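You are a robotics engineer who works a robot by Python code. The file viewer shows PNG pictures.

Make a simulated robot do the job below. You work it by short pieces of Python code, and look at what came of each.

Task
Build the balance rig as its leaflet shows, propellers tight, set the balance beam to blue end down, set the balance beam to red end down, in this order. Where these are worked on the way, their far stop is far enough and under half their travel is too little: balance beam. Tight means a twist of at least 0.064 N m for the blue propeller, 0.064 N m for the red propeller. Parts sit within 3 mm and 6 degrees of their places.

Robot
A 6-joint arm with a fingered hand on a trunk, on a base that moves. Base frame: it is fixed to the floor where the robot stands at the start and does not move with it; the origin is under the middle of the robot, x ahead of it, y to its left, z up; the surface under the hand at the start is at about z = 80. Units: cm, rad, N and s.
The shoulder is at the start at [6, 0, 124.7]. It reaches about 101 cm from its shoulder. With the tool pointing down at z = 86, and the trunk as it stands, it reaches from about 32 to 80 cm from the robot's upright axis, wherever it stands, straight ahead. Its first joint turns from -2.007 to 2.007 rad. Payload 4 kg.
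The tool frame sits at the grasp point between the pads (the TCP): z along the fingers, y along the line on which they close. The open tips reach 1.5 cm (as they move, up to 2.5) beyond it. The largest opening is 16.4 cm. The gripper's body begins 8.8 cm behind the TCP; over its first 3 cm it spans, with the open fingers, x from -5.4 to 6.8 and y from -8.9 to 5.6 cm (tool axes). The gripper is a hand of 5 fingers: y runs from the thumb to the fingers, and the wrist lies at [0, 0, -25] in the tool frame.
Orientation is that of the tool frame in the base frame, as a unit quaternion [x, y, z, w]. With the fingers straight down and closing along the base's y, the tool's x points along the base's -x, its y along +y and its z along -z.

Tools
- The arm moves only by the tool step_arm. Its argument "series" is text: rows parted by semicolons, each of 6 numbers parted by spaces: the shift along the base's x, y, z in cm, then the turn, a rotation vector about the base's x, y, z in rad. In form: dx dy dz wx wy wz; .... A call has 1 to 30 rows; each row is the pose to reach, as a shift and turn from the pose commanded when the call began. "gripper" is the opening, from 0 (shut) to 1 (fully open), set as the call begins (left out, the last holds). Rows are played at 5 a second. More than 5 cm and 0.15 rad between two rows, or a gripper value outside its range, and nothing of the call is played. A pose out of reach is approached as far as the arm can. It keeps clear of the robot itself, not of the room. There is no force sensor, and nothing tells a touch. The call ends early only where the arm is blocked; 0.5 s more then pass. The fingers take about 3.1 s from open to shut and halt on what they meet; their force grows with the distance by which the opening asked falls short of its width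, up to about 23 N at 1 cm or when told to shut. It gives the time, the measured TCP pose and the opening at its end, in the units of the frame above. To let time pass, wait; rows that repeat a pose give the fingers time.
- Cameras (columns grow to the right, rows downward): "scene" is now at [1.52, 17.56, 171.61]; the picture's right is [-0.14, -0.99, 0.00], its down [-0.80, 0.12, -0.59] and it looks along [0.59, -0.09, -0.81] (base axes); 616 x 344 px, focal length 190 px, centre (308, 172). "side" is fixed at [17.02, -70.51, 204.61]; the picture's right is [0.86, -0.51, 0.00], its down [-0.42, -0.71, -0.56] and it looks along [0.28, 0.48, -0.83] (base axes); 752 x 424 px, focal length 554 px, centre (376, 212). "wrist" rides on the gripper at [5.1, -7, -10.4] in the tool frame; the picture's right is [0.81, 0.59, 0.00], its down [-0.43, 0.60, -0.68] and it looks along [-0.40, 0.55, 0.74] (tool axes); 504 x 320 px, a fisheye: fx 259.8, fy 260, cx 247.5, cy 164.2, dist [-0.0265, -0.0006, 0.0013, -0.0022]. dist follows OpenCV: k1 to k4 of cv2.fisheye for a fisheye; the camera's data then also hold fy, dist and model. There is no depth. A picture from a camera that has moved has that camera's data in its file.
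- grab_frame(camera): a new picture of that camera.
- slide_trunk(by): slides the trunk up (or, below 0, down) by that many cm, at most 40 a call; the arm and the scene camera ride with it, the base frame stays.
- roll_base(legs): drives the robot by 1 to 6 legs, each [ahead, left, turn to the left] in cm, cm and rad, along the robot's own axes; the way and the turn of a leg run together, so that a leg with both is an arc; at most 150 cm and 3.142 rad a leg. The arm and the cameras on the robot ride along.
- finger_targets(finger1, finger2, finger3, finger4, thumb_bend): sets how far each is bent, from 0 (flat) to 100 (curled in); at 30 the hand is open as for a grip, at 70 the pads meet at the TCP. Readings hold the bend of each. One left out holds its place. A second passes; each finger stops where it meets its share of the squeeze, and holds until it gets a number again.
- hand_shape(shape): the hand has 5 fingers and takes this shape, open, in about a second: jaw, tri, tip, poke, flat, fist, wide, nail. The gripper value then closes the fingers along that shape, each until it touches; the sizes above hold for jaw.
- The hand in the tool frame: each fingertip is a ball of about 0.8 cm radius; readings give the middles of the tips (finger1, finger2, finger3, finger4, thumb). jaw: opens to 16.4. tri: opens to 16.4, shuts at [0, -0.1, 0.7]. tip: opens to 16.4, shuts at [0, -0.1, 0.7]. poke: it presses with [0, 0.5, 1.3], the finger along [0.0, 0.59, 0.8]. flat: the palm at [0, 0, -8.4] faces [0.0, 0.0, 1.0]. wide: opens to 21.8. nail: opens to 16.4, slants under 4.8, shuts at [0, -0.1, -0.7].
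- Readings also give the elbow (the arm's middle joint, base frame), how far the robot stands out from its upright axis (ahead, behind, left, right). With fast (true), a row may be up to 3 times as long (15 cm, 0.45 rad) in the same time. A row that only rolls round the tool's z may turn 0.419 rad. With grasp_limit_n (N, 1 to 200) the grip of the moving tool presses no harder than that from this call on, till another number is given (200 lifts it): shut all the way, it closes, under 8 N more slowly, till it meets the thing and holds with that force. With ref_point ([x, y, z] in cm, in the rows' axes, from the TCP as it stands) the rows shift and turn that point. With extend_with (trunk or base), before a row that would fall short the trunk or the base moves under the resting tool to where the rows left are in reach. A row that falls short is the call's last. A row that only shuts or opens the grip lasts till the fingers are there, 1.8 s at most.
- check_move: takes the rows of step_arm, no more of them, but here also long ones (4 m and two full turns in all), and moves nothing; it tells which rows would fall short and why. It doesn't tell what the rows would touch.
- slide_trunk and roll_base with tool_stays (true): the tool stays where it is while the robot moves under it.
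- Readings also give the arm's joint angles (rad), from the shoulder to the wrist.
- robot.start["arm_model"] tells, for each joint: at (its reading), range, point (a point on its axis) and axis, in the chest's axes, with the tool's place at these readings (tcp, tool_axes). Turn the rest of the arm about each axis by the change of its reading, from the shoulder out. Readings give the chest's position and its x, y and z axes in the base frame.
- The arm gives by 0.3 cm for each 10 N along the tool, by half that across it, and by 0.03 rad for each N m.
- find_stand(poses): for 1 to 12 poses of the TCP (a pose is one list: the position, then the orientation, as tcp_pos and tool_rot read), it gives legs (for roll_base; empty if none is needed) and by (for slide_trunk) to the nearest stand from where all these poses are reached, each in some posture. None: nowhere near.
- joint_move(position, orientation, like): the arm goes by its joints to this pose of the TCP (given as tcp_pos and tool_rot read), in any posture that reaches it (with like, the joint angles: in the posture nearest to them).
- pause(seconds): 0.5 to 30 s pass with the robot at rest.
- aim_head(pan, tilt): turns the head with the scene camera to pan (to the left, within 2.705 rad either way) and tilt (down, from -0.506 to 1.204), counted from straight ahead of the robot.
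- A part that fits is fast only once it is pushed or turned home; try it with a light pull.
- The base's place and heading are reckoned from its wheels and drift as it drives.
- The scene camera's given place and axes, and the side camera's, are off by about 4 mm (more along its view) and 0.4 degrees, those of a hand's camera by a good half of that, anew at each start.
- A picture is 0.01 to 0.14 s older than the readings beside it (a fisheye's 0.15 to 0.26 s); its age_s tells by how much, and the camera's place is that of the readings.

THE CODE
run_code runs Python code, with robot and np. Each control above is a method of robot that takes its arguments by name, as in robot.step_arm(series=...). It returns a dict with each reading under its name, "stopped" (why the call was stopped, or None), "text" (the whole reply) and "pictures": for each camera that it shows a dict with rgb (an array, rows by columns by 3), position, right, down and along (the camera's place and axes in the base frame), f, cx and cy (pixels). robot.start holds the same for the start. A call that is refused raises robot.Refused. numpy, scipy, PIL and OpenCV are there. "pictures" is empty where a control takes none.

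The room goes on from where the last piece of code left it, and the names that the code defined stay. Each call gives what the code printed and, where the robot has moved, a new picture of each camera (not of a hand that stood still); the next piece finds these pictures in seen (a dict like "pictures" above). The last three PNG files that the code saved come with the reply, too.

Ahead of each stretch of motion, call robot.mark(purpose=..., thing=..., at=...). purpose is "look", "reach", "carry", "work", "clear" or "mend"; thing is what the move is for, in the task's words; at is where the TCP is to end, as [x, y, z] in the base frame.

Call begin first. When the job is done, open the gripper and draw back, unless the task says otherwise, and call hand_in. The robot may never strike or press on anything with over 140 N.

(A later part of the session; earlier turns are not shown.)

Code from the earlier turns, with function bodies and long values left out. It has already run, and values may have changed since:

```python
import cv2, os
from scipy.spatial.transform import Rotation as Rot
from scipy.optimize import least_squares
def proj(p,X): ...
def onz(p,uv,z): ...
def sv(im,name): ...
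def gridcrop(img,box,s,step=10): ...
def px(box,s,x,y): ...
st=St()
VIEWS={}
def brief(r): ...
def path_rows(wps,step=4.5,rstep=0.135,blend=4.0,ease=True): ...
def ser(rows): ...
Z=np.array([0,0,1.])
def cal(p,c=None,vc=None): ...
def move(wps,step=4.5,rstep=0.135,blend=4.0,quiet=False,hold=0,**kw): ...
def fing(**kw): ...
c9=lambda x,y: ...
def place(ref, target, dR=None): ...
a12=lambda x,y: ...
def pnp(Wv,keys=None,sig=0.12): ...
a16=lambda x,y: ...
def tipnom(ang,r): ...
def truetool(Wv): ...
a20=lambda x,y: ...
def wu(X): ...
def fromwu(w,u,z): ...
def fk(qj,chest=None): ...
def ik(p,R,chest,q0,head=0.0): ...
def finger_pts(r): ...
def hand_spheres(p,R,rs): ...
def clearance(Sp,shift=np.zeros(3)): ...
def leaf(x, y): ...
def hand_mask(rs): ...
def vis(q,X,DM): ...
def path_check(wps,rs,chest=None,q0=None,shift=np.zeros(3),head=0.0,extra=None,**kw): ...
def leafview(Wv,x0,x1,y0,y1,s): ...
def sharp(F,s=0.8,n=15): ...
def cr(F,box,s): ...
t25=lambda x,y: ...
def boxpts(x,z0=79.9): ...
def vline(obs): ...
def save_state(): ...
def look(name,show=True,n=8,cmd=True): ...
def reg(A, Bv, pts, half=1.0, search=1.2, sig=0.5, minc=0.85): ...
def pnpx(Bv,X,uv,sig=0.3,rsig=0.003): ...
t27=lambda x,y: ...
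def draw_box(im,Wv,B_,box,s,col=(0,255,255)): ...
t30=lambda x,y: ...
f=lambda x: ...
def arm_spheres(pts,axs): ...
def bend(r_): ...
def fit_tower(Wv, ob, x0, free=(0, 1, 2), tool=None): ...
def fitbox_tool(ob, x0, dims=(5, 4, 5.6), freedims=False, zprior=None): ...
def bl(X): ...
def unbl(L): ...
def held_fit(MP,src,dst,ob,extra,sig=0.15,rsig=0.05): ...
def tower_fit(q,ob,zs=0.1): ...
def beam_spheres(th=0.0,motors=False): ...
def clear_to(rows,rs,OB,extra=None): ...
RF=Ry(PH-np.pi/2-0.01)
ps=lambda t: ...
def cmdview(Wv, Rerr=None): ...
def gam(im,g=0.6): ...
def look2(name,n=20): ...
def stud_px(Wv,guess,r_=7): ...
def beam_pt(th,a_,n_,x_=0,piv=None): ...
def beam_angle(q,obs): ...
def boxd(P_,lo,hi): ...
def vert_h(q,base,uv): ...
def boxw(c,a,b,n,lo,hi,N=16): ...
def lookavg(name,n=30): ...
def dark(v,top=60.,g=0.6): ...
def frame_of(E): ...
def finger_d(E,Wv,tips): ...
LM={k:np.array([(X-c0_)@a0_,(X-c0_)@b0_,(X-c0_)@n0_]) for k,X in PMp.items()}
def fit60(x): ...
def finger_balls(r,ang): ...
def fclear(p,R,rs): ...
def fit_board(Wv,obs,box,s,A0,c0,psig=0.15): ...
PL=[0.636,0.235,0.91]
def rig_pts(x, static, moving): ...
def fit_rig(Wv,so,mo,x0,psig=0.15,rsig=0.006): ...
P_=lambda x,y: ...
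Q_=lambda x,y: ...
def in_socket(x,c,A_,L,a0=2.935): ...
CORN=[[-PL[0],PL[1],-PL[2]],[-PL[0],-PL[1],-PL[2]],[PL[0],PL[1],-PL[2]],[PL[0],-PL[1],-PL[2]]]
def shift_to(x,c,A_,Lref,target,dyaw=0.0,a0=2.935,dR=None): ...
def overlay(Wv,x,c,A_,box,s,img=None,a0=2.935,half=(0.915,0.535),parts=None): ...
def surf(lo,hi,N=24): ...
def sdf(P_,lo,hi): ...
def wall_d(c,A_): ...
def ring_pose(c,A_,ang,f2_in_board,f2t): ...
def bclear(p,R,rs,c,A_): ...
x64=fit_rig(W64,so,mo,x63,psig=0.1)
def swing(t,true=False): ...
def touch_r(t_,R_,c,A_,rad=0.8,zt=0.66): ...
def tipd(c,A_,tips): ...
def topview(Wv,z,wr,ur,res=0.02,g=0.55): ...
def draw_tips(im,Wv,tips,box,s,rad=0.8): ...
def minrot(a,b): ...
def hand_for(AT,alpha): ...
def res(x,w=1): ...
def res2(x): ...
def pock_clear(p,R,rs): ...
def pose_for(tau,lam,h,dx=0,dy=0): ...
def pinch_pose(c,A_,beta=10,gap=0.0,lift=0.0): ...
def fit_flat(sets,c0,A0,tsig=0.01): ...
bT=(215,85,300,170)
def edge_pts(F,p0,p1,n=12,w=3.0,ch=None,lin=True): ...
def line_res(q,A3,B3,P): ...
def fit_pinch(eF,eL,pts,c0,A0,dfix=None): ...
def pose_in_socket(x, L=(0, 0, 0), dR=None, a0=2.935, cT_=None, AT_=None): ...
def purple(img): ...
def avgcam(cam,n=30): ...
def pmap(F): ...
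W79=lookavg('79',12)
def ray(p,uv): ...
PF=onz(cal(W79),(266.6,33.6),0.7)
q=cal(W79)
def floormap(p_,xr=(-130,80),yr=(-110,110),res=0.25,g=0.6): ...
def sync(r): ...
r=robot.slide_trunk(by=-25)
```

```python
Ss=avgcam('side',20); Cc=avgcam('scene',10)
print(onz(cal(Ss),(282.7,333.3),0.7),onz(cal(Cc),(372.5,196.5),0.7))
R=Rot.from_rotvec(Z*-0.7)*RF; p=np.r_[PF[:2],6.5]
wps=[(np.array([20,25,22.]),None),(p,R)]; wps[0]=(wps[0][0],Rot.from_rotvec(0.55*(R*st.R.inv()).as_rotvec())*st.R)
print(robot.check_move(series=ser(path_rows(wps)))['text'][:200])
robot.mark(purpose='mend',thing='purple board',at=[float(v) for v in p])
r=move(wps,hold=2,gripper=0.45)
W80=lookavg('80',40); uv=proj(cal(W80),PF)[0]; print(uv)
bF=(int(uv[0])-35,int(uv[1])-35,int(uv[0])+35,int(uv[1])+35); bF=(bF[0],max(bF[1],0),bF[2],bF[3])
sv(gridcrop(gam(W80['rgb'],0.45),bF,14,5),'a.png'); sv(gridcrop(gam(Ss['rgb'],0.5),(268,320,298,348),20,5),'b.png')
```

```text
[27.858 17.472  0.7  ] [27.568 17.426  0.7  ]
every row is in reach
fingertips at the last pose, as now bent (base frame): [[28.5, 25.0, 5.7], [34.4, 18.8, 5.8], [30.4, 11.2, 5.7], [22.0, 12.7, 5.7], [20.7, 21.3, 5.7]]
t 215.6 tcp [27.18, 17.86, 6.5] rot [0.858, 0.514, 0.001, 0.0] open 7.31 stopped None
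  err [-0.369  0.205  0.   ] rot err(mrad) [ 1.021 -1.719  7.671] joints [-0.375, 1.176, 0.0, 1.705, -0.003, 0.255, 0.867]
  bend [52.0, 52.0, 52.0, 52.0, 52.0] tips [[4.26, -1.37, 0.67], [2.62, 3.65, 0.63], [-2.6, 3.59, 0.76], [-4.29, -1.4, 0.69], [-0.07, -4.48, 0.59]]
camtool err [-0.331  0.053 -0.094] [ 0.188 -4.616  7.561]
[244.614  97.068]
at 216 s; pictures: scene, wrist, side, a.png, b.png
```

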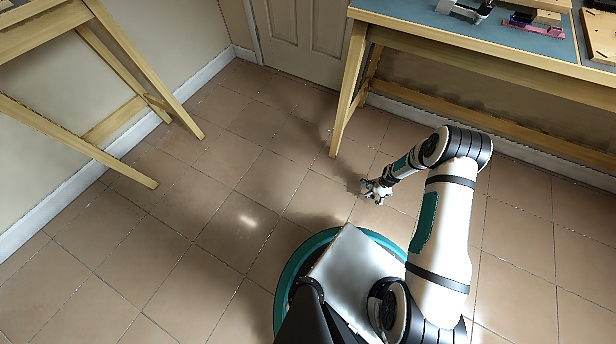

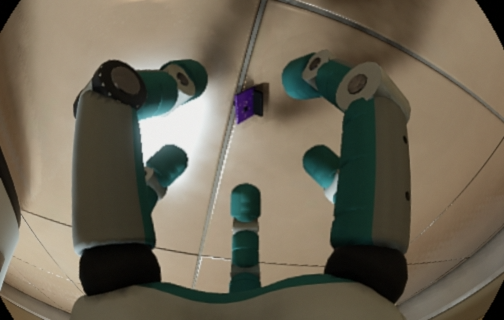

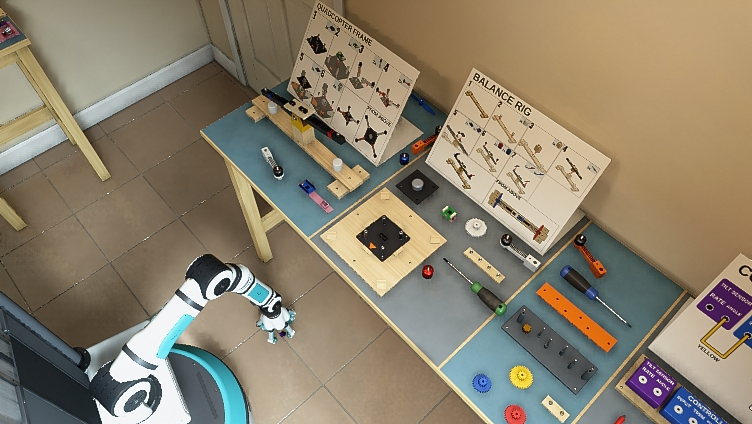

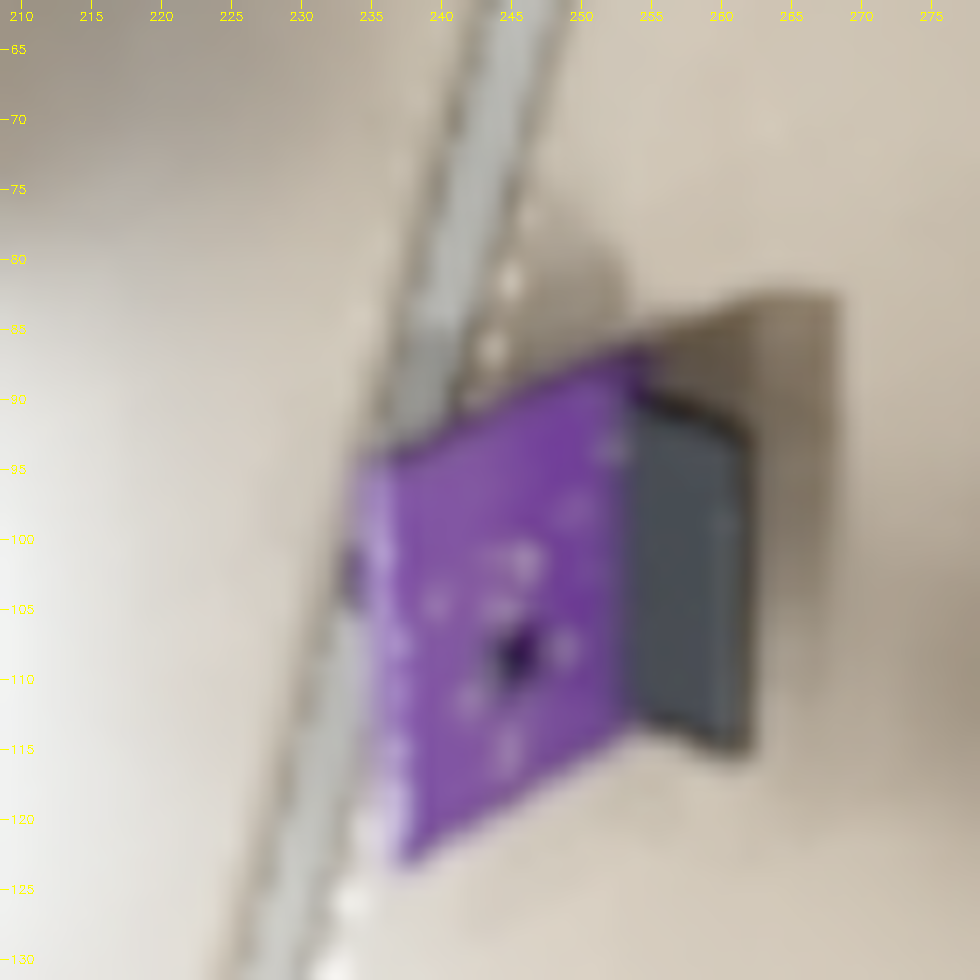

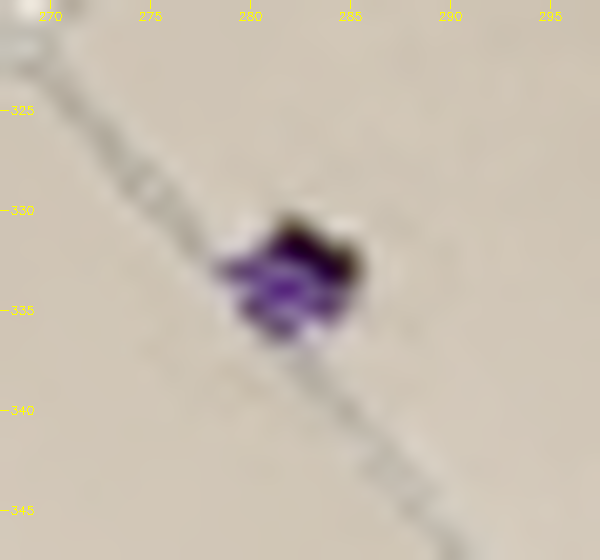

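```python
obs80=[([1.19,-.98,-.08],(372,462),1),([-1.19,-.98,-.05],(400,868),1),([1.19,.98,0],(650,340),0.8),([.92,.95,.67],(752,428),0.8),([-.92,.9,.67],(750,760),0.8),(LM['hdrb'],(630,722),0.8),(LM['hdrb2'],(630,397),0.8),(LM['chip'],(517,655),1),(LM['d1'],(437,602),1),(LM['d3'],(575,512),1),(LM['d9'],(615,447),1),(LM['d4'],(563,650),1),(LM['d5'],(470,700),1)]
t_,R_=truetool(W80)
a=R_.apply([np.cos(-0.9),np.sin(-0.9),0]); bh=np.cross(a,Z); A0=np.array([a,bh*0.707-Z*0.707,bh*0.707+Z*0.707]); print(np.linalg.det(A0))
cF,AF=fit_board(W80,obs80,bF,14,A0,np.r_[PF[:2],0.8],psig=1.0)
print(cF,AF.round(3),'lean',np.degrees(np.arcsin(-AF[1,2])))
print('low points z',(cF+np.array([[1.19,.98,-.16],[-1.19,.98,-.16],CORN[0],CORN[2]])@AF)[:,2])
sv(overlay(W80,x64,cF,AF,bF,14),'a.png')
for sh in ['tip','nail','tri']: print(sh)
print([k for k in st.last.keys()])
```

```text
-0.9996952938813427
board [ 0.394 -0.495 -0.04  -0.026 -0.011  0.075] [-0.2 -0.2 -0.1  0.5  0.6  0.1  0.1 -0.1 -0.1 -1.  -0.1 -0.5 -0.4  0.4
 -0.2  0.2  0.6 -0.3  0.3  0.3 -0.3  0.1  0.7  0.  -0.3 -0.1]
[27.943 17.16   0.76 ] [[-0.465  0.885 -0.03 ]
 [ 0.635  0.31  -0.707]
 [ 0.617  0.347  0.706]] lean 45.0289381979144
low points z [-0.083 -0.011 -0.03  -0.068]
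tip
nail
tri
['stopped', 'text', 'time', 'tcp_pos', 'tool_rot', 'opening', 'shape', 'bend', 'fingertips', 'joint angles', 'elbow', "joints allow a turn about the tool's z of", 'trunk travel left (down, up)', 'robot x, y, heading', 'stands out', 'chest position', 'chest axes', 'head pan, tilt', 'pictures']
at 216 s; pictures: a.png
```

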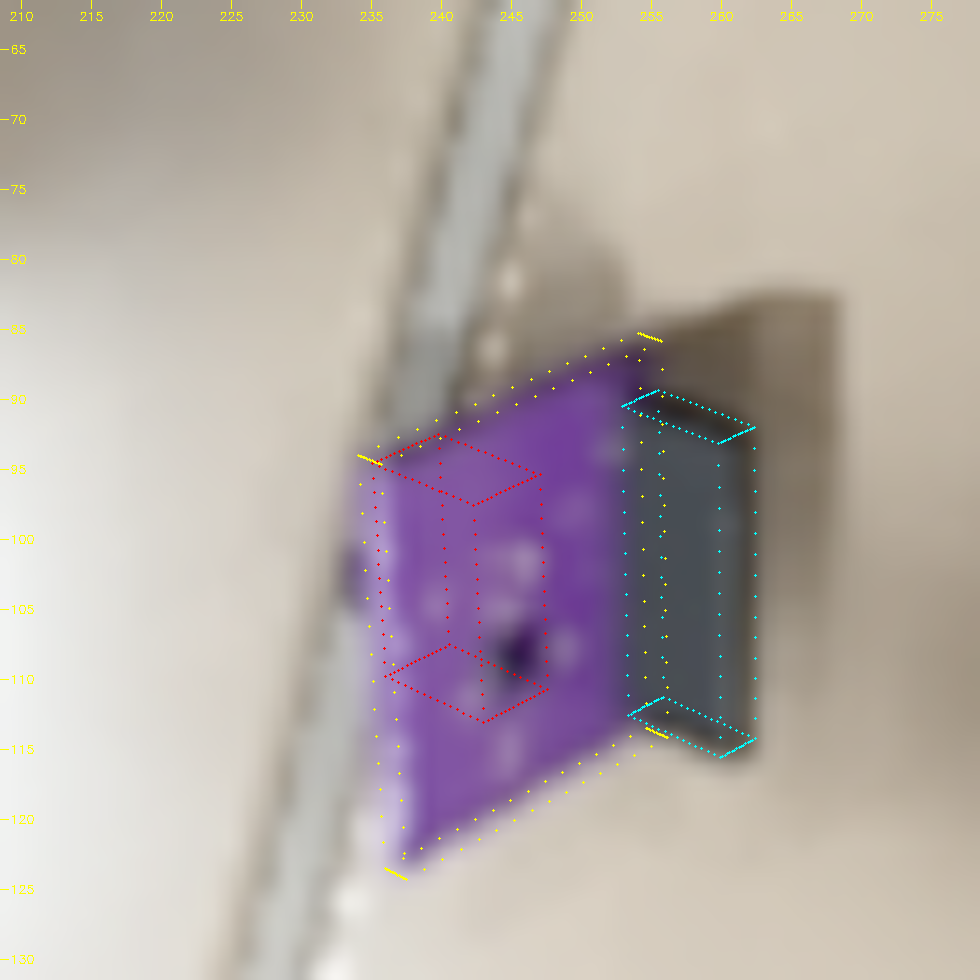

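```python
def lb_frame(c,A_):
    a=A_[0]*[1,1,0]; a/=np.linalg.norm(a); bh=np.cross(a,Z); P=c+np.array([0,PL[1],-PL[2]])@A_
    return P,a,bh,Rot.from_matrix(np.array([a,bh,-Z]).T)
P,a,bh,RB=lb_frame(cF,AF); print(P,a,bh,np.linalg.det(np.array([a,bh,-Z])))
def thumb_at(h,z,rt=0.8): return P+bh*h+Z*z-RB.apply([0,-rt,0.66])
p=thumb_at(0.3,3.7)
robot.mark(purpose='mend',thing='purple board',at=[float(v) for v in p])
r=move([(p,RB)],hold=2,grasp_limit_n=10)
W81=lookavg('81',40)
bG=(210,75,290,150)
sv(overlay(W81,x64,cF,AF,bG,14),'a.png')
```

```text
[27.531 16.918 -0.049] [-0.465  0.885 -0.   ] [ 0.885  0.465 -0.   ] 0.9999999999999999
t 217.9 tcp [28.01, 17.6, 4.22] rot [0.514, 0.858, -0.001, -0.001] open 7.31 stopped None
  err [-0.495  0.171 -0.091] rot err(mrad) [-0.677  2.746  7.952] joints [-0.363, 1.243, 0.0, 1.628, 0.002, 0.269, -0.131]
  bend [52.0, 52.0, 52.0, 52.0, 52.0] tips [[4.26, -1.37, 0.67], [2.62, 3.65, 0.63], [-2.6, 3.59, 0.76], [-4.29, -1.4, 0.69], [-0.07, -4.48, 0.59]]
camtool err [-0.435  0.024  0.03 ] [0.292 4.518 6.373]
at 218 s; pictures: scene, wrist, side, a.png
```

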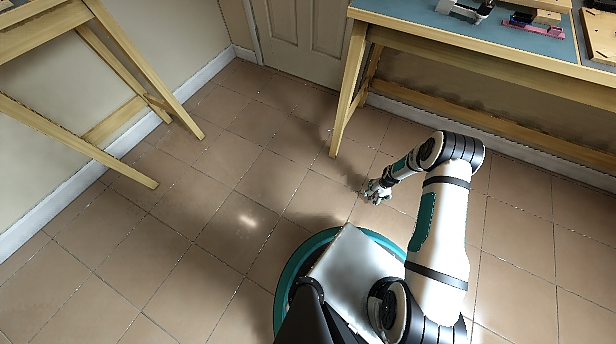

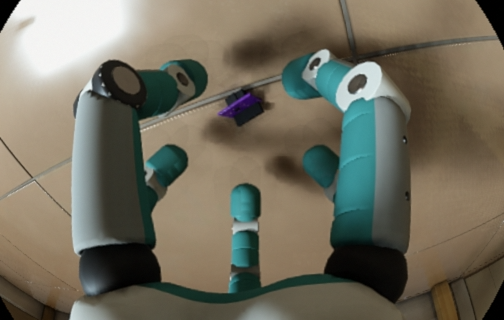

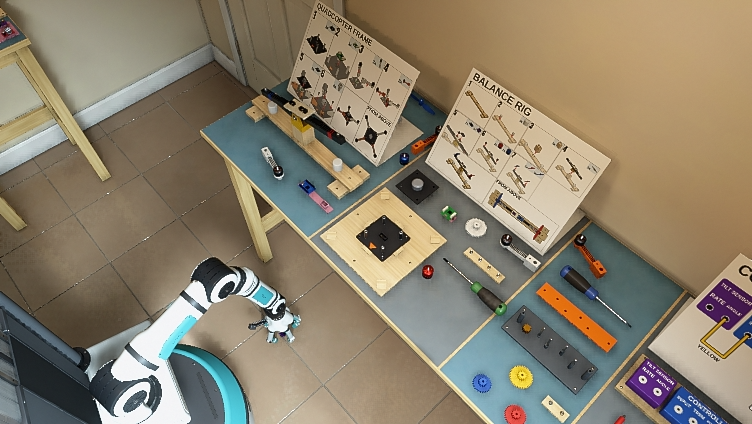

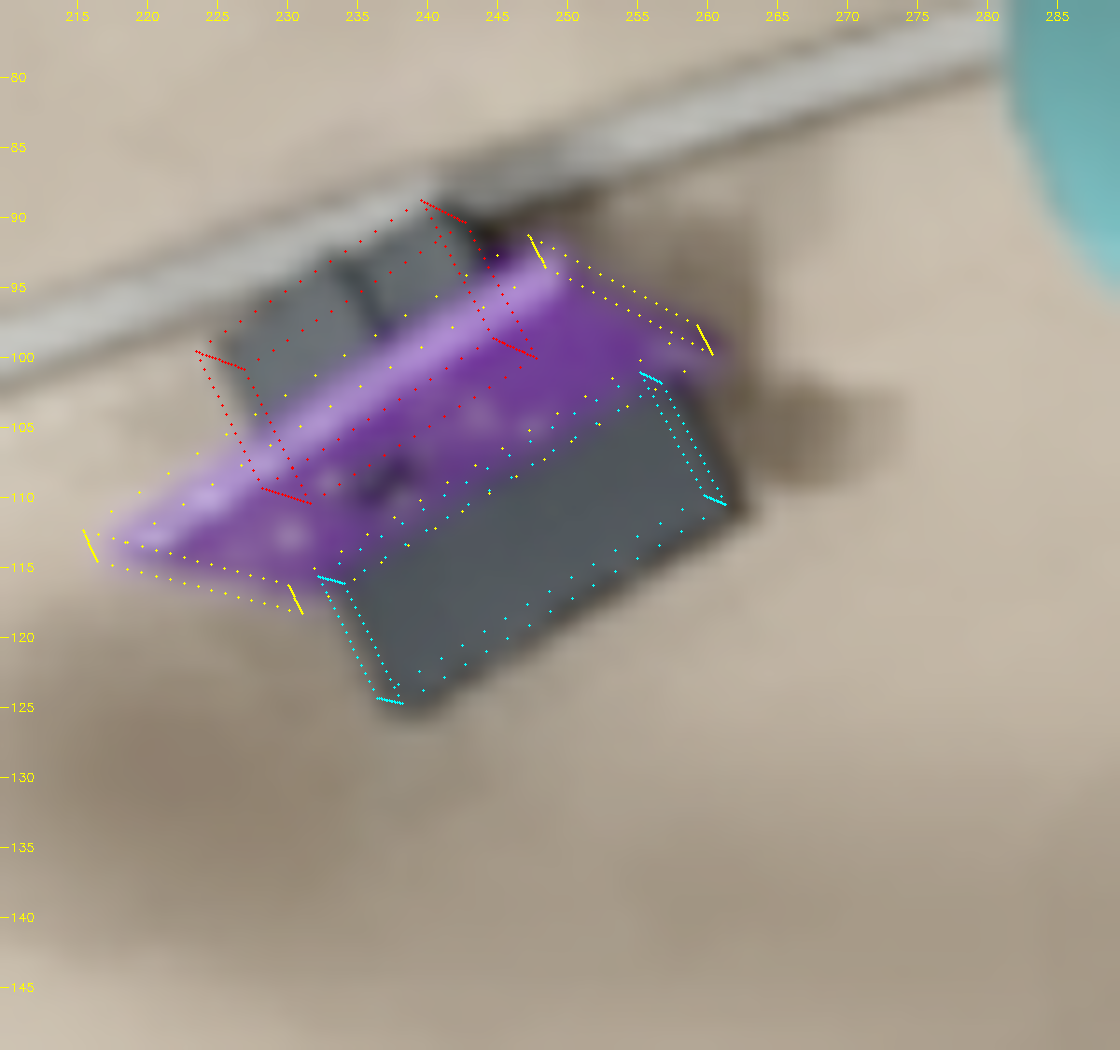

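```python
obs81=[([1.19,-.98,-.08],(552,252),0.7),([-1.19,-.98,-.08],(100,548),0.6),([1.19,.98,-.05],(722,352),0.6),([.92,.95,.67],(752,513),0.8),([-.92,.68,.67],(384,712),0.6),([-.92,.95,.67],(412,720),0.6),(LM['chip'],(385,483),1),([.636,-.235,-.91],(440,200),0.7),([-.636,-.235,-.91],(208,350),0.7)]
cF,AF=fit_flat([(W80,obs80,bF,14),(W81,obs81,bG,14)],cF,AF,tsig=0.02)
P,a,bh,RB2=lb_frame(cF,AF); print(P,a,(RB2*RB.inv()).as_rotvec()); RB=RB2
robot.mark(purpose='mend',thing='purple board',at=[float(v) for v in thumb_at(-0.6,1.70)])
fing(finger1=57,finger2=64,finger3=64,finger4=60,thumb_bend=70)
rt=-st.last['fingertips'][4][1]; print(rt)
rt=0.5*(rt+0.82)
r=move([(thumb_at(0.55,2.25,rt),RB),(thumb_at(0.45,1.97,rt),RB)],step=0.8,blend=0,quiet=True)
r=move([(thumb_at(-0.6,1.70,rt),RB)],step=0.25,hold=1)
W82=lookavg('82',40)
cU=P-PL[1]*bh+PL[2]*Z; AU=np.array([a,bh,Z])
sv(overlay(W82,x64,cU,AU,bT,13),'a.png')
```

```text
[-0.019  0.078  0.105  0.002 -0.006 -0.003 -0.005 -0.029 -0.008] [-0.3 -0.3 -0.2  0.6  0.8  0.   0.3 -0.1 -0.  -0.9 -0.1 -0.4 -0.3  0.4
 -0.3  0.2  0.6 -0.3  0.3  0.3 -0.2  0.   0.7  0.  -0.3 -0.   0.2  0.2
  0.1  0.1  0.1 -0.  -0.5 -0.   0.3 -0.3  0.2 -0.4 -0.6 -0.2 -0.1  0.2
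  0.1  0.3 -0.   0.1  0.4  0.  -0.1 -0.  -0.1 -0. ]
[27.516 16.998  0.053] [-0.462  0.887 -0.   ] [ 0.     0.    -0.003]
t 219.2 tcp [28.01, 17.6, 4.23] rot [0.516, 0.857, 0.0, -0.001] open 2.59 stopped None
  err [-0.495  0.171 -0.081] rot err(mrad) [1.034 1.711 3.494] joints [-0.363, 1.243, 0.0, 1.63, 0.002, 0.269, -0.129]
  bend [56.0, 55.0, 55.0, 58.0, 62.0] tips [[3.53, -1.15, 0.63], [2.15, 3.06, 0.88], [-2.23, 2.99, 1.01], [-3.11, -0.99, 0.73], [-0.09, -3.13, 1.1]]
3.13
t 221.9 tcp [28.34, 17.76, 2.35] rot [0.515, 0.857, 0.001, 0.0] open 2.01 stopped None
  err [-0.395  0.126 -0.063] rot err(mrad) [ 1.71  -1.037  8.078] joints [-0.365, 1.295, 0.0, 1.581, 0.009, 0.262, -0.136]
  bend [56.0, 64.0, 64.0, 60.0, 70.0] tips [[3.53, -1.15, 0.63], [1.22, 1.67, 0.75], [-1.16, 1.67, 0.67], [-2.91, -0.94, 0.61], [0.01, -0.74, 0.69]]
camtool err [-0.317 -0.068 -0.081] [3.015 0.443 6.294]
at 222 s; pictures: scene, wrist, side, a.png
```

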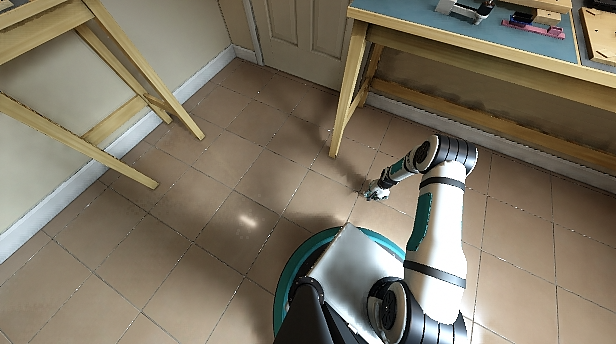

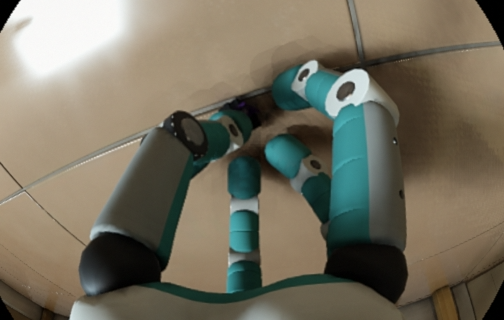

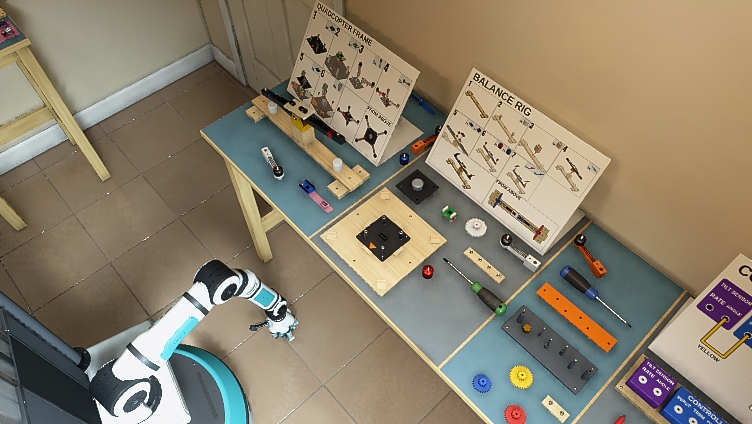

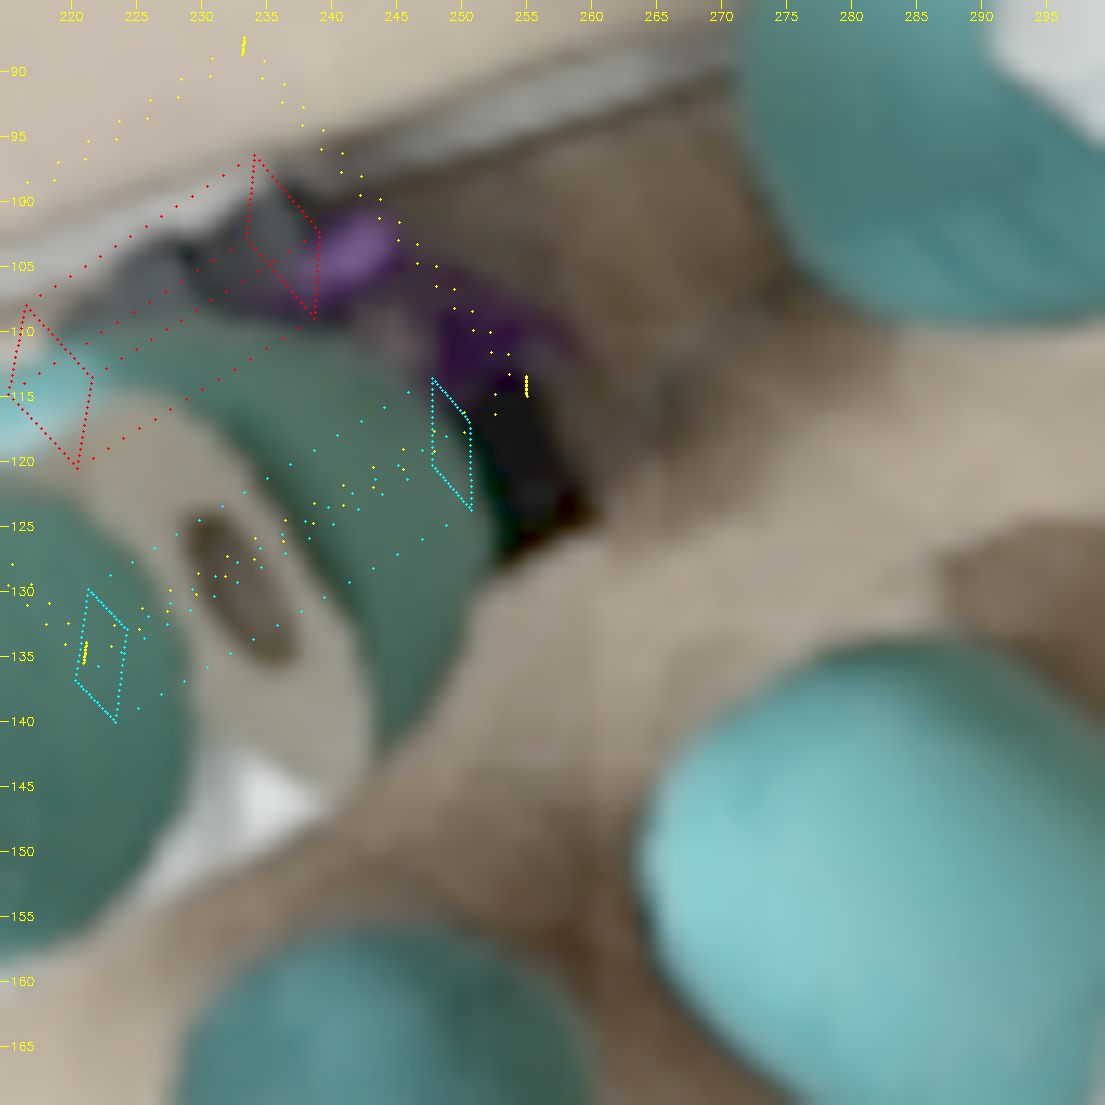

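```python
rt=0.78
print(((st.p+RB.apply([0,-rt,0.66])-P)@np.array([a,bh,Z]).T))
robot.mark(purpose='mend',thing='purple board',at=[float(v) for v in thumb_at(-0.6,1.68,rt)])
r=move([(thumb_at(0.45,1.88,rt),RB),(thumb_at(-0.6,1.68,rt),RB)],step=0.25,blend=0,hold=1)
W83=lookavg('83',40)
sv(overlay(W83,x64,cU,AU,bT,13),'a.png')
```

```text
[0.    0.595 1.7  ]
t 223.7 tcp [27.29, 17.21, 2.51] rot [0.515, 0.857, 0.0, -0.001] open 2.05 stopped None
  err [-0.386  0.129  0.117] rot err(mrad) [1.037 1.71  8.078] joints [-0.36, 1.283, 0.0, 1.621, 0.01, 0.234, -0.141]
  bend [56.0, 64.0, 64.0, 60.0, 71.0] tips [[3.53, -1.15, 0.63], [1.22, 1.67, 0.75], [-1.16, 1.67, 0.67], [-2.91, -0.94, 0.61], [-0.02, -0.63, 0.64]]
camtool err [-0.313  0.076  0.071] [3.42  1.259 8.377]
at 226 s; pictures: scene, wrist, side, a.png
```

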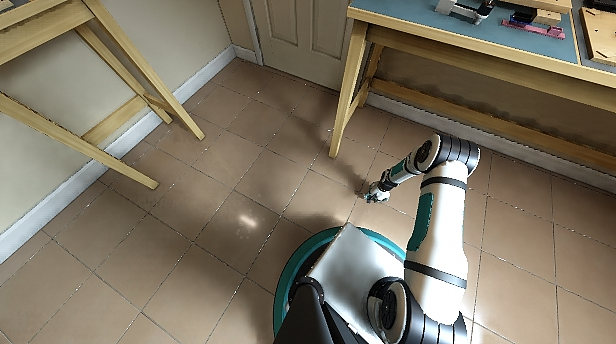

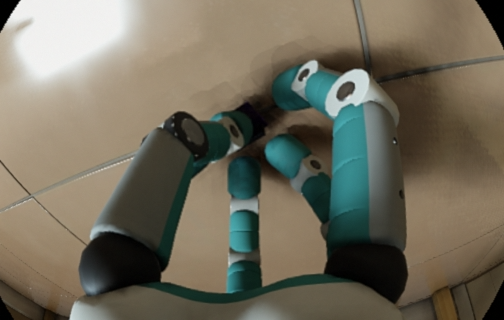

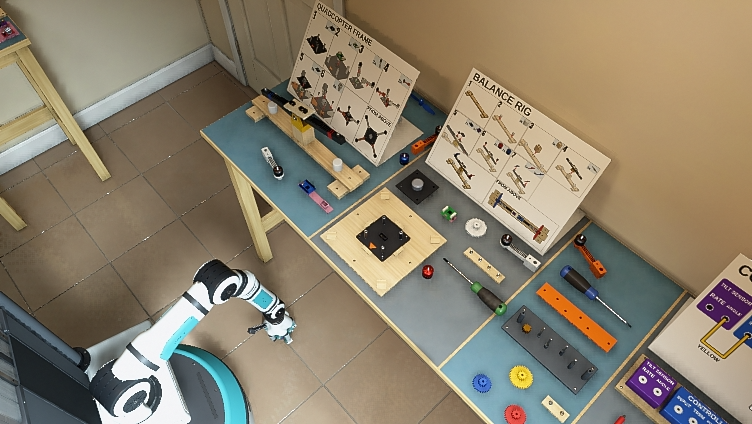

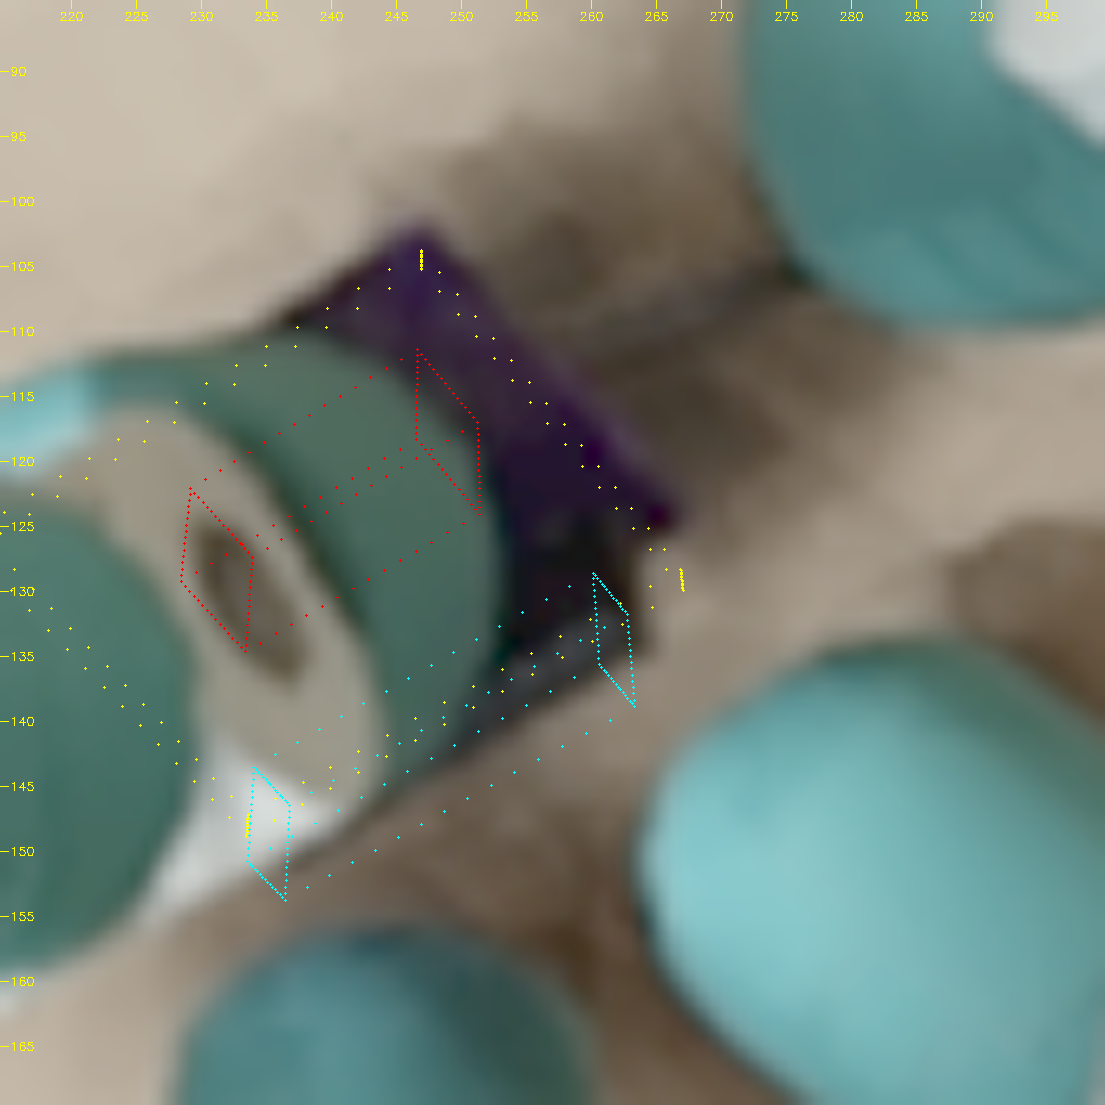

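```python
def up_pose(x):
    # x: along, h of the pivot, yaw, lean, floor dz
    Ry_=Rot.from_rotvec(Z*x[2]); a_=Ry_.apply(a); b_=Ry_.apply(bh); th=x[3]
    A_=np.array([a_,np.cos(th)*b_-np.sin(th)*Z,np.sin(th)*b_+np.cos(th)*Z])
    e=np.array([0,PL[1] if th>=0 else -PL[1],-PL[2]]); Pp=P+a*x[0]+bh*x[1]+Z*x[4]+(0 if th>=0 else -2*PL[1])*b_
    return Pp-e@A_,A_
def fit_up(Wv,obs,box,s,x0=(0,0,0,0.1,0)):
    q=cal(Wv); Lx=np.array([o[0] for o in obs]); uv=np.array([px(box,s,*o[1]) for o in obs]); w_=np.array([o[2] for o in obs])[:,None]
    def f(x):
        c,A_=up_pose(x); return np.r_[((proj(q,c+Lx@A_)-uv)*w_/0.4).ravel(),x[4]/0.08]
    s_=least_squares(f,np.array(x0,float),loss='soft_l1'); print('up',s_.x.round(3),'lean',np.degrees(s_.x[3]).round(1),np.round(s_.fun*0.4,1)); return up_pose(s_.x)
obs83=[([1.19,-.98,-.16],(422,215),1),([1.19,.98,-.08],(690,518),1),([.92,.95,.67],(657,655),1)]
cU,AU=fit_up(W83,obs83,bT,13)
tips=np.array(st.last['fingertips']); finger_d(np.array([cU,cU+AU[2],cU+AU[0]]),W83,tips)
sv(overlay(W83,x64,cU,AU,bT,13),'a.png')
```

```text
up [ 0.164 -0.261  0.02   0.117 -0.006] lean 6.7 [-0.  -0.   0.1 -0.1 -0.1  0.1 -0. ]
f1 [ 3.37 -0.63  0.73] pcb 2.3 hdr 2.78 plug 2.86
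f2 [1.03 2.16 0.93] pcb 1.5 hdr 1.24 plug 2.16
f3 [-1.35  2.12  0.99] pcb 1.52 hdr 1.29 plug 2.24
f4 [-3.07 -0.5   0.74] pcb 2.02 hdr 2.45 plug 2.57
th [-0.18 -0.15  0.76] pcb 0.76 hdr 0.84 plug 0.92
at 226 s; pictures: a.png
```

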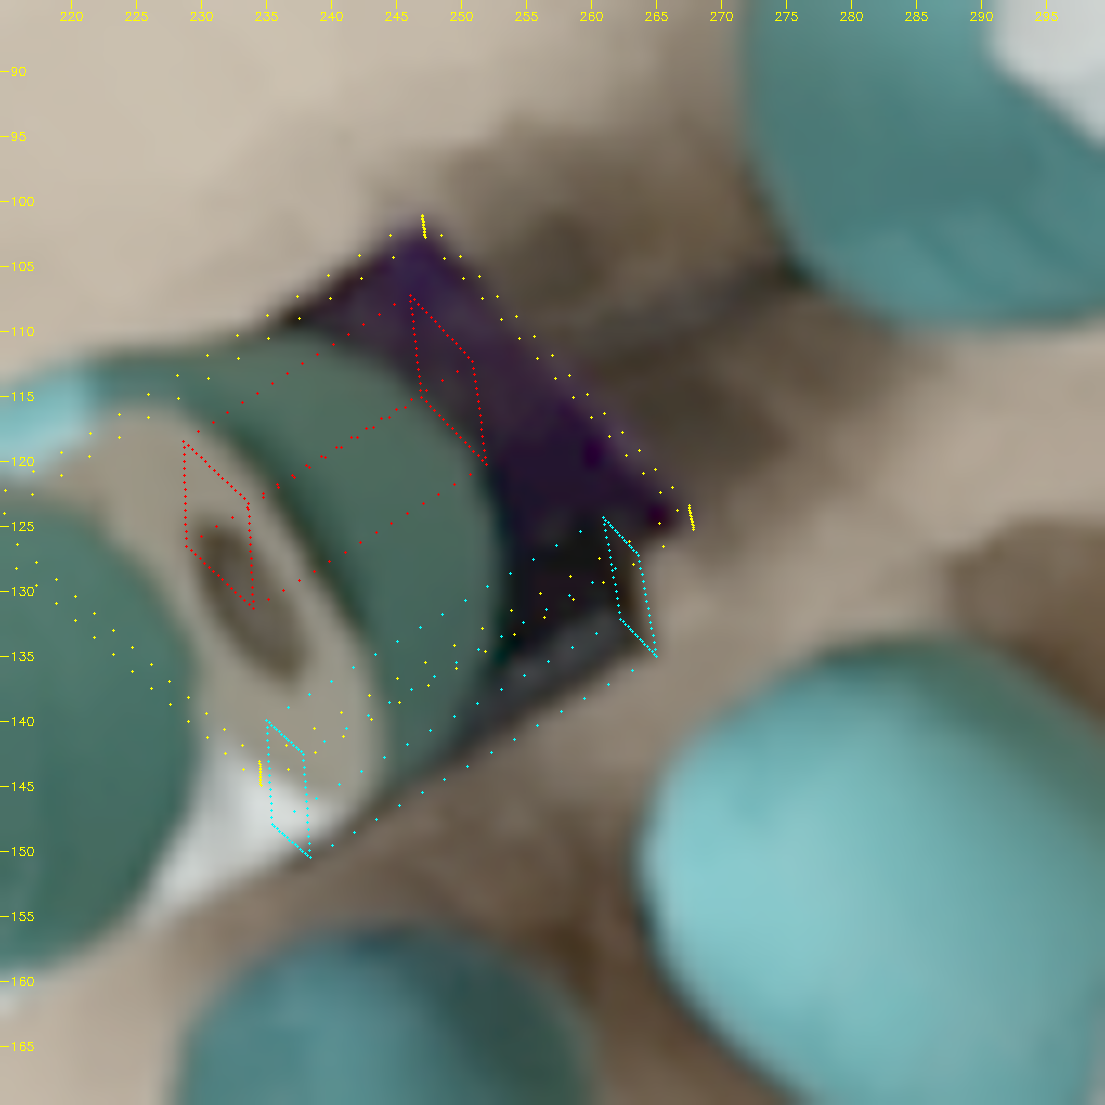

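```python
tc=st.p+st.R.apply([0,-0.66,0.66])
dR=Rot.from_rotvec(-a*np.radians(14)*np.sign(np.cross(-a,bh)@-Z))
print('f2 dir',dR.apply(bh))
p,R=place(tc,tc+0.05*bh-0.07*Z,dR)
robot.mark(purpose='mend',thing='purple board',at=[float(v) for v in p])
r=move([(p,R)],step=0.25,rstep=0.05,hold=1)
W84=lookavg('84',40); tips=np.array(st.last['fingertips'])
sv(overlay(W84,x64,cU,AU,bT,13),'a.png')
```

```text
f2 dir [ 0.86   0.448 -0.242]
t 227.3 tcp [27.53, 17.24, 2.17] rot [0.512, 0.85, -0.103, -0.065] open 2.02 stopped None
  err [-0.314  0.071  0.026] rot err(mrad) [4.518 2.216 5.376] joints [-0.374, 1.382, 0.0, 1.368, -0.037, 0.632, -0.086]
  bend [56.0, 64.0, 64.0, 60.0, 70.0] tips [[3.53, -1.15, 0.63], [1.22, 1.67, 0.75], [-1.16, 1.67, 0.67], [-2.91, -0.94, 0.61], [-0.02, -0.79, 0.7]]
camtool err [-0.256 -0.067  0.088] [7.74  1.213 2.686]
at 227 s; pictures: scene, wrist, side, a.png
```

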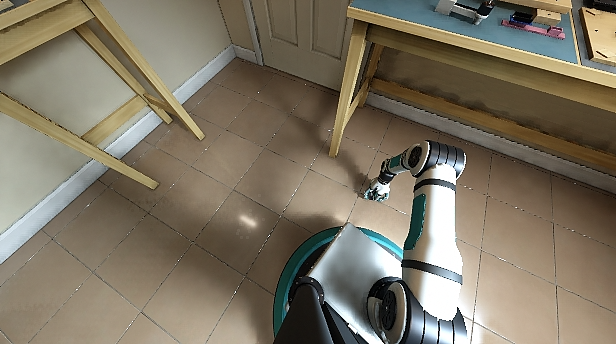

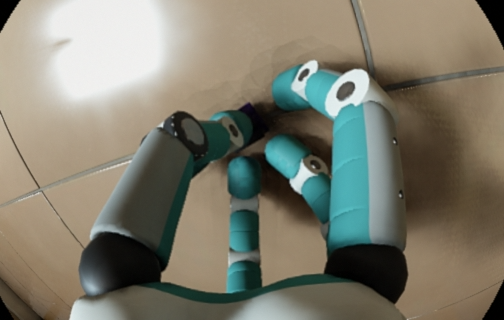

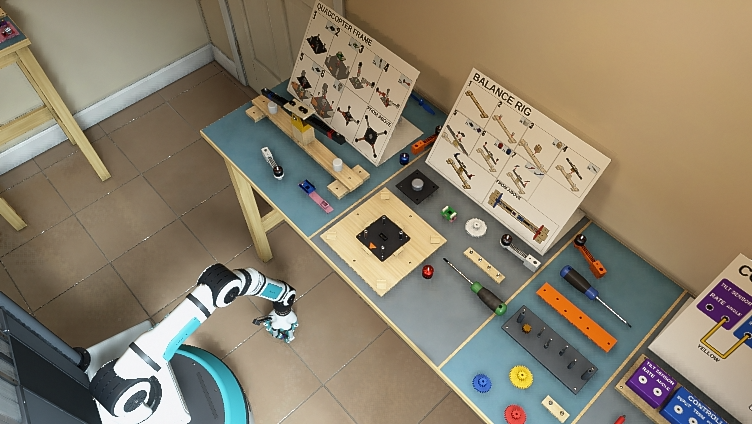

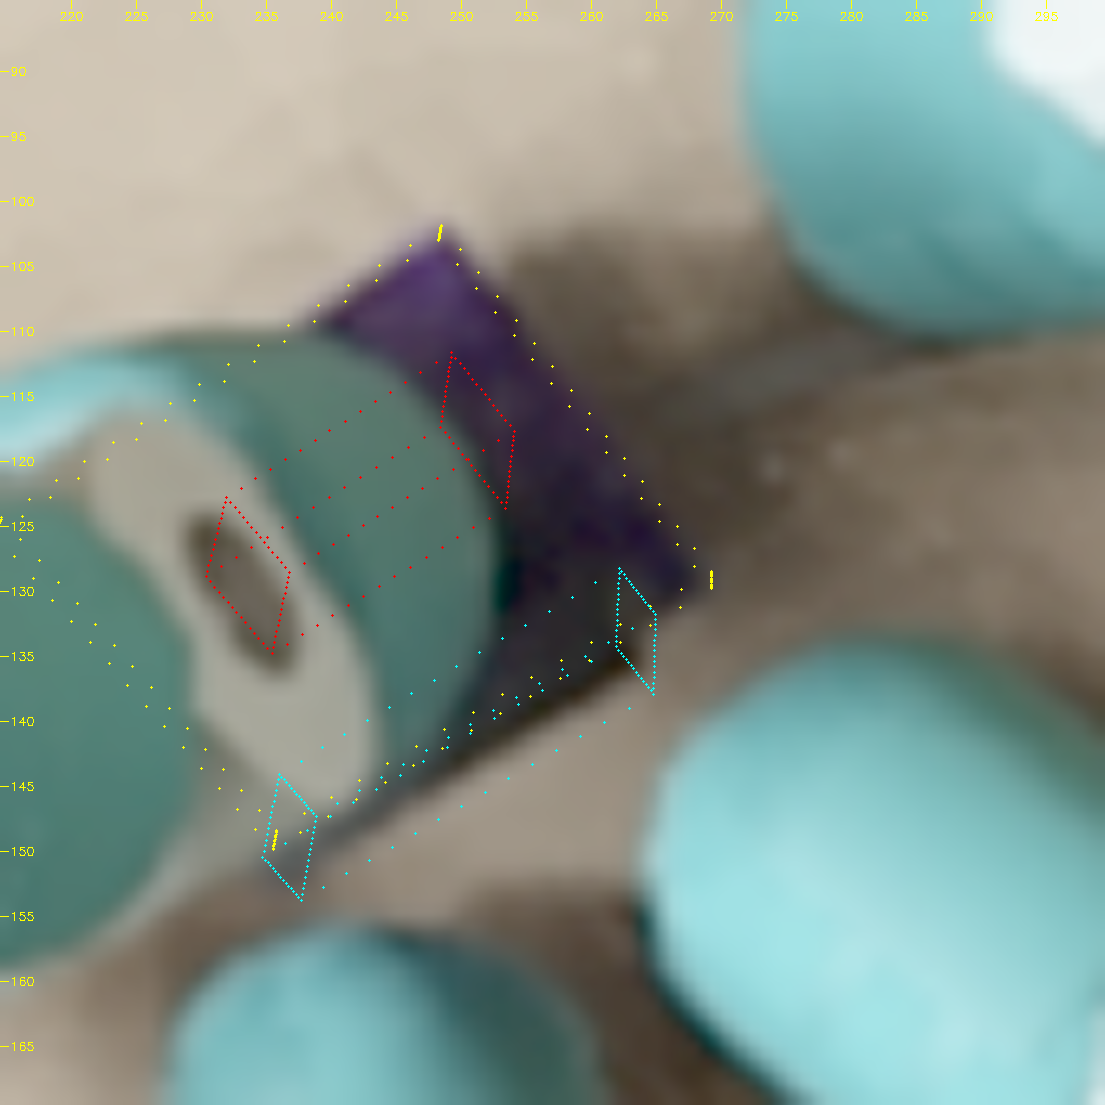

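```python
obs84=[([1.19,-.98,-.16],(443,225),1),([1.19,.98,-.08],(705,585),1),([.92,.95,.67],(636,668),0.7),([-.92,.95,.67],(278,885),0.7)]
cU,AU=fit_up(W84,obs84,bT,13,x0=(0.16,-0.26,0.02,0.02,0))
finger_d(np.array([cU,cU+AU[2],cU+AU[0]]),W84,tips)
t_,R_=truetool(W84); rt_=touch_r(t_,R_,cU,AU); print([round(bend(x),1) for x in rt_])
sv(overlay(W84,x64,cU,AU,bT,13),'a.png')
```

```text
up [ 0.147 -0.184  0.014  0.    -0.052] lean 0.0 [-0.  -1.1 -0.   0.  -0.1  0.8  0.1  0.2 -0.3]
f1 [ 3.39 -0.44  0.92] pcb 2.39 hdr 2.73 plug 2.93
f2 [1.06 2.24 0.11] pcb 1.27 hdr 1.3 plug 1.97
f3 [-1.32  2.23  0.17] pcb 1.27 hdr 1.35 plug 2.04
f4 [-3.05 -0.31  0.84] pcb 2.04 hdr 2.35 plug 2.58
th [-0.16 -0.15  0.74] pcb 0.74 hdr 0.83 plug 0.9
1.73 [1.5  0.13 0.73]
1.41 [0.67 1.75 0.32]
1.43 [-1.    1.74  0.31]
1.51 [-1.58  0.16  0.69]
0.86 [-0.14 -0.21  0.8 ]
[65.6, 67.1, 67.0, 66.7, 69.8]
at 227 s; pictures: a.png
```

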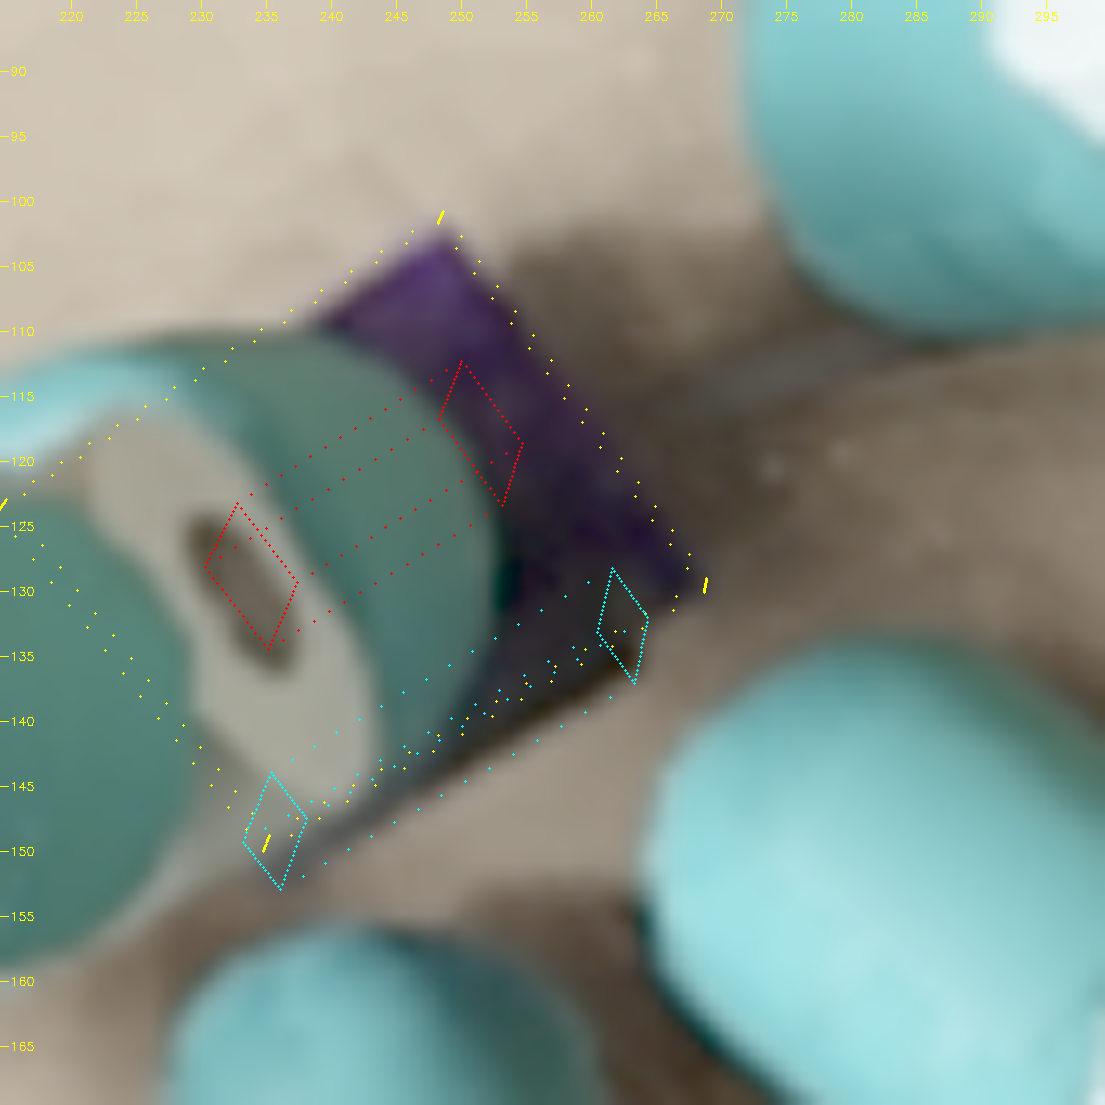

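```python
fing(finger2=66,finger3=66)
r=move([(st.p+0.13*Z,st.R)],quiet=True)
fing(thumb_bend=61)
W85=lookavg('85',40); tips=np.array(st.last['fingertips'])
sv(overlay(W85,x64,cU,AU,bT,13),'a.png')
```

```text
t 228.2 tcp [27.52, 17.24, 2.17] rot [0.512, 0.85, -0.103, -0.065] open 2.02 stopped None
  err [-0.324  0.071  0.026] rot err(mrad) [4.518 2.216 5.376] joints [-0.374, 1.382, 0.0, 1.368, -0.037, 0.632, -0.086]
  bend [56.0, 66.0, 66.0, 60.0, 70.0] tips [[3.53, -1.15, 0.63], [0.98, 1.45, 0.69], [-0.96, 1.29, 0.67], [-2.91, -0.94, 0.61], [-0.02, -0.79, 0.7]]
t 229.8 tcp [27.53, 17.24, 2.17] rot [0.512, 0.85, -0.102, -0.064] open 2.15 stopped None
  err [-0.314  0.071 -0.104] rot err(mrad) [ 5.187 -0.511  5.459] joints [-0.374, 1.381, 0.0, 1.37, -0.035, 0.627, -0.086]
  bend [56.0, 66.0, 66.0, 60.0, 63.0] tips [[3.53, -1.15, 0.63], [0.98, 1.45, 0.69], [-0.96, 1.29, 0.67], [-2.91, -0.94, 0.61], [-0.03, -2.09, 0.53]]
camtool err [-0.264 -0.072 -0.044] [ 8.955 -0.687  2.744]
at 230 s; pictures: scene, wrist, side, a.png
```

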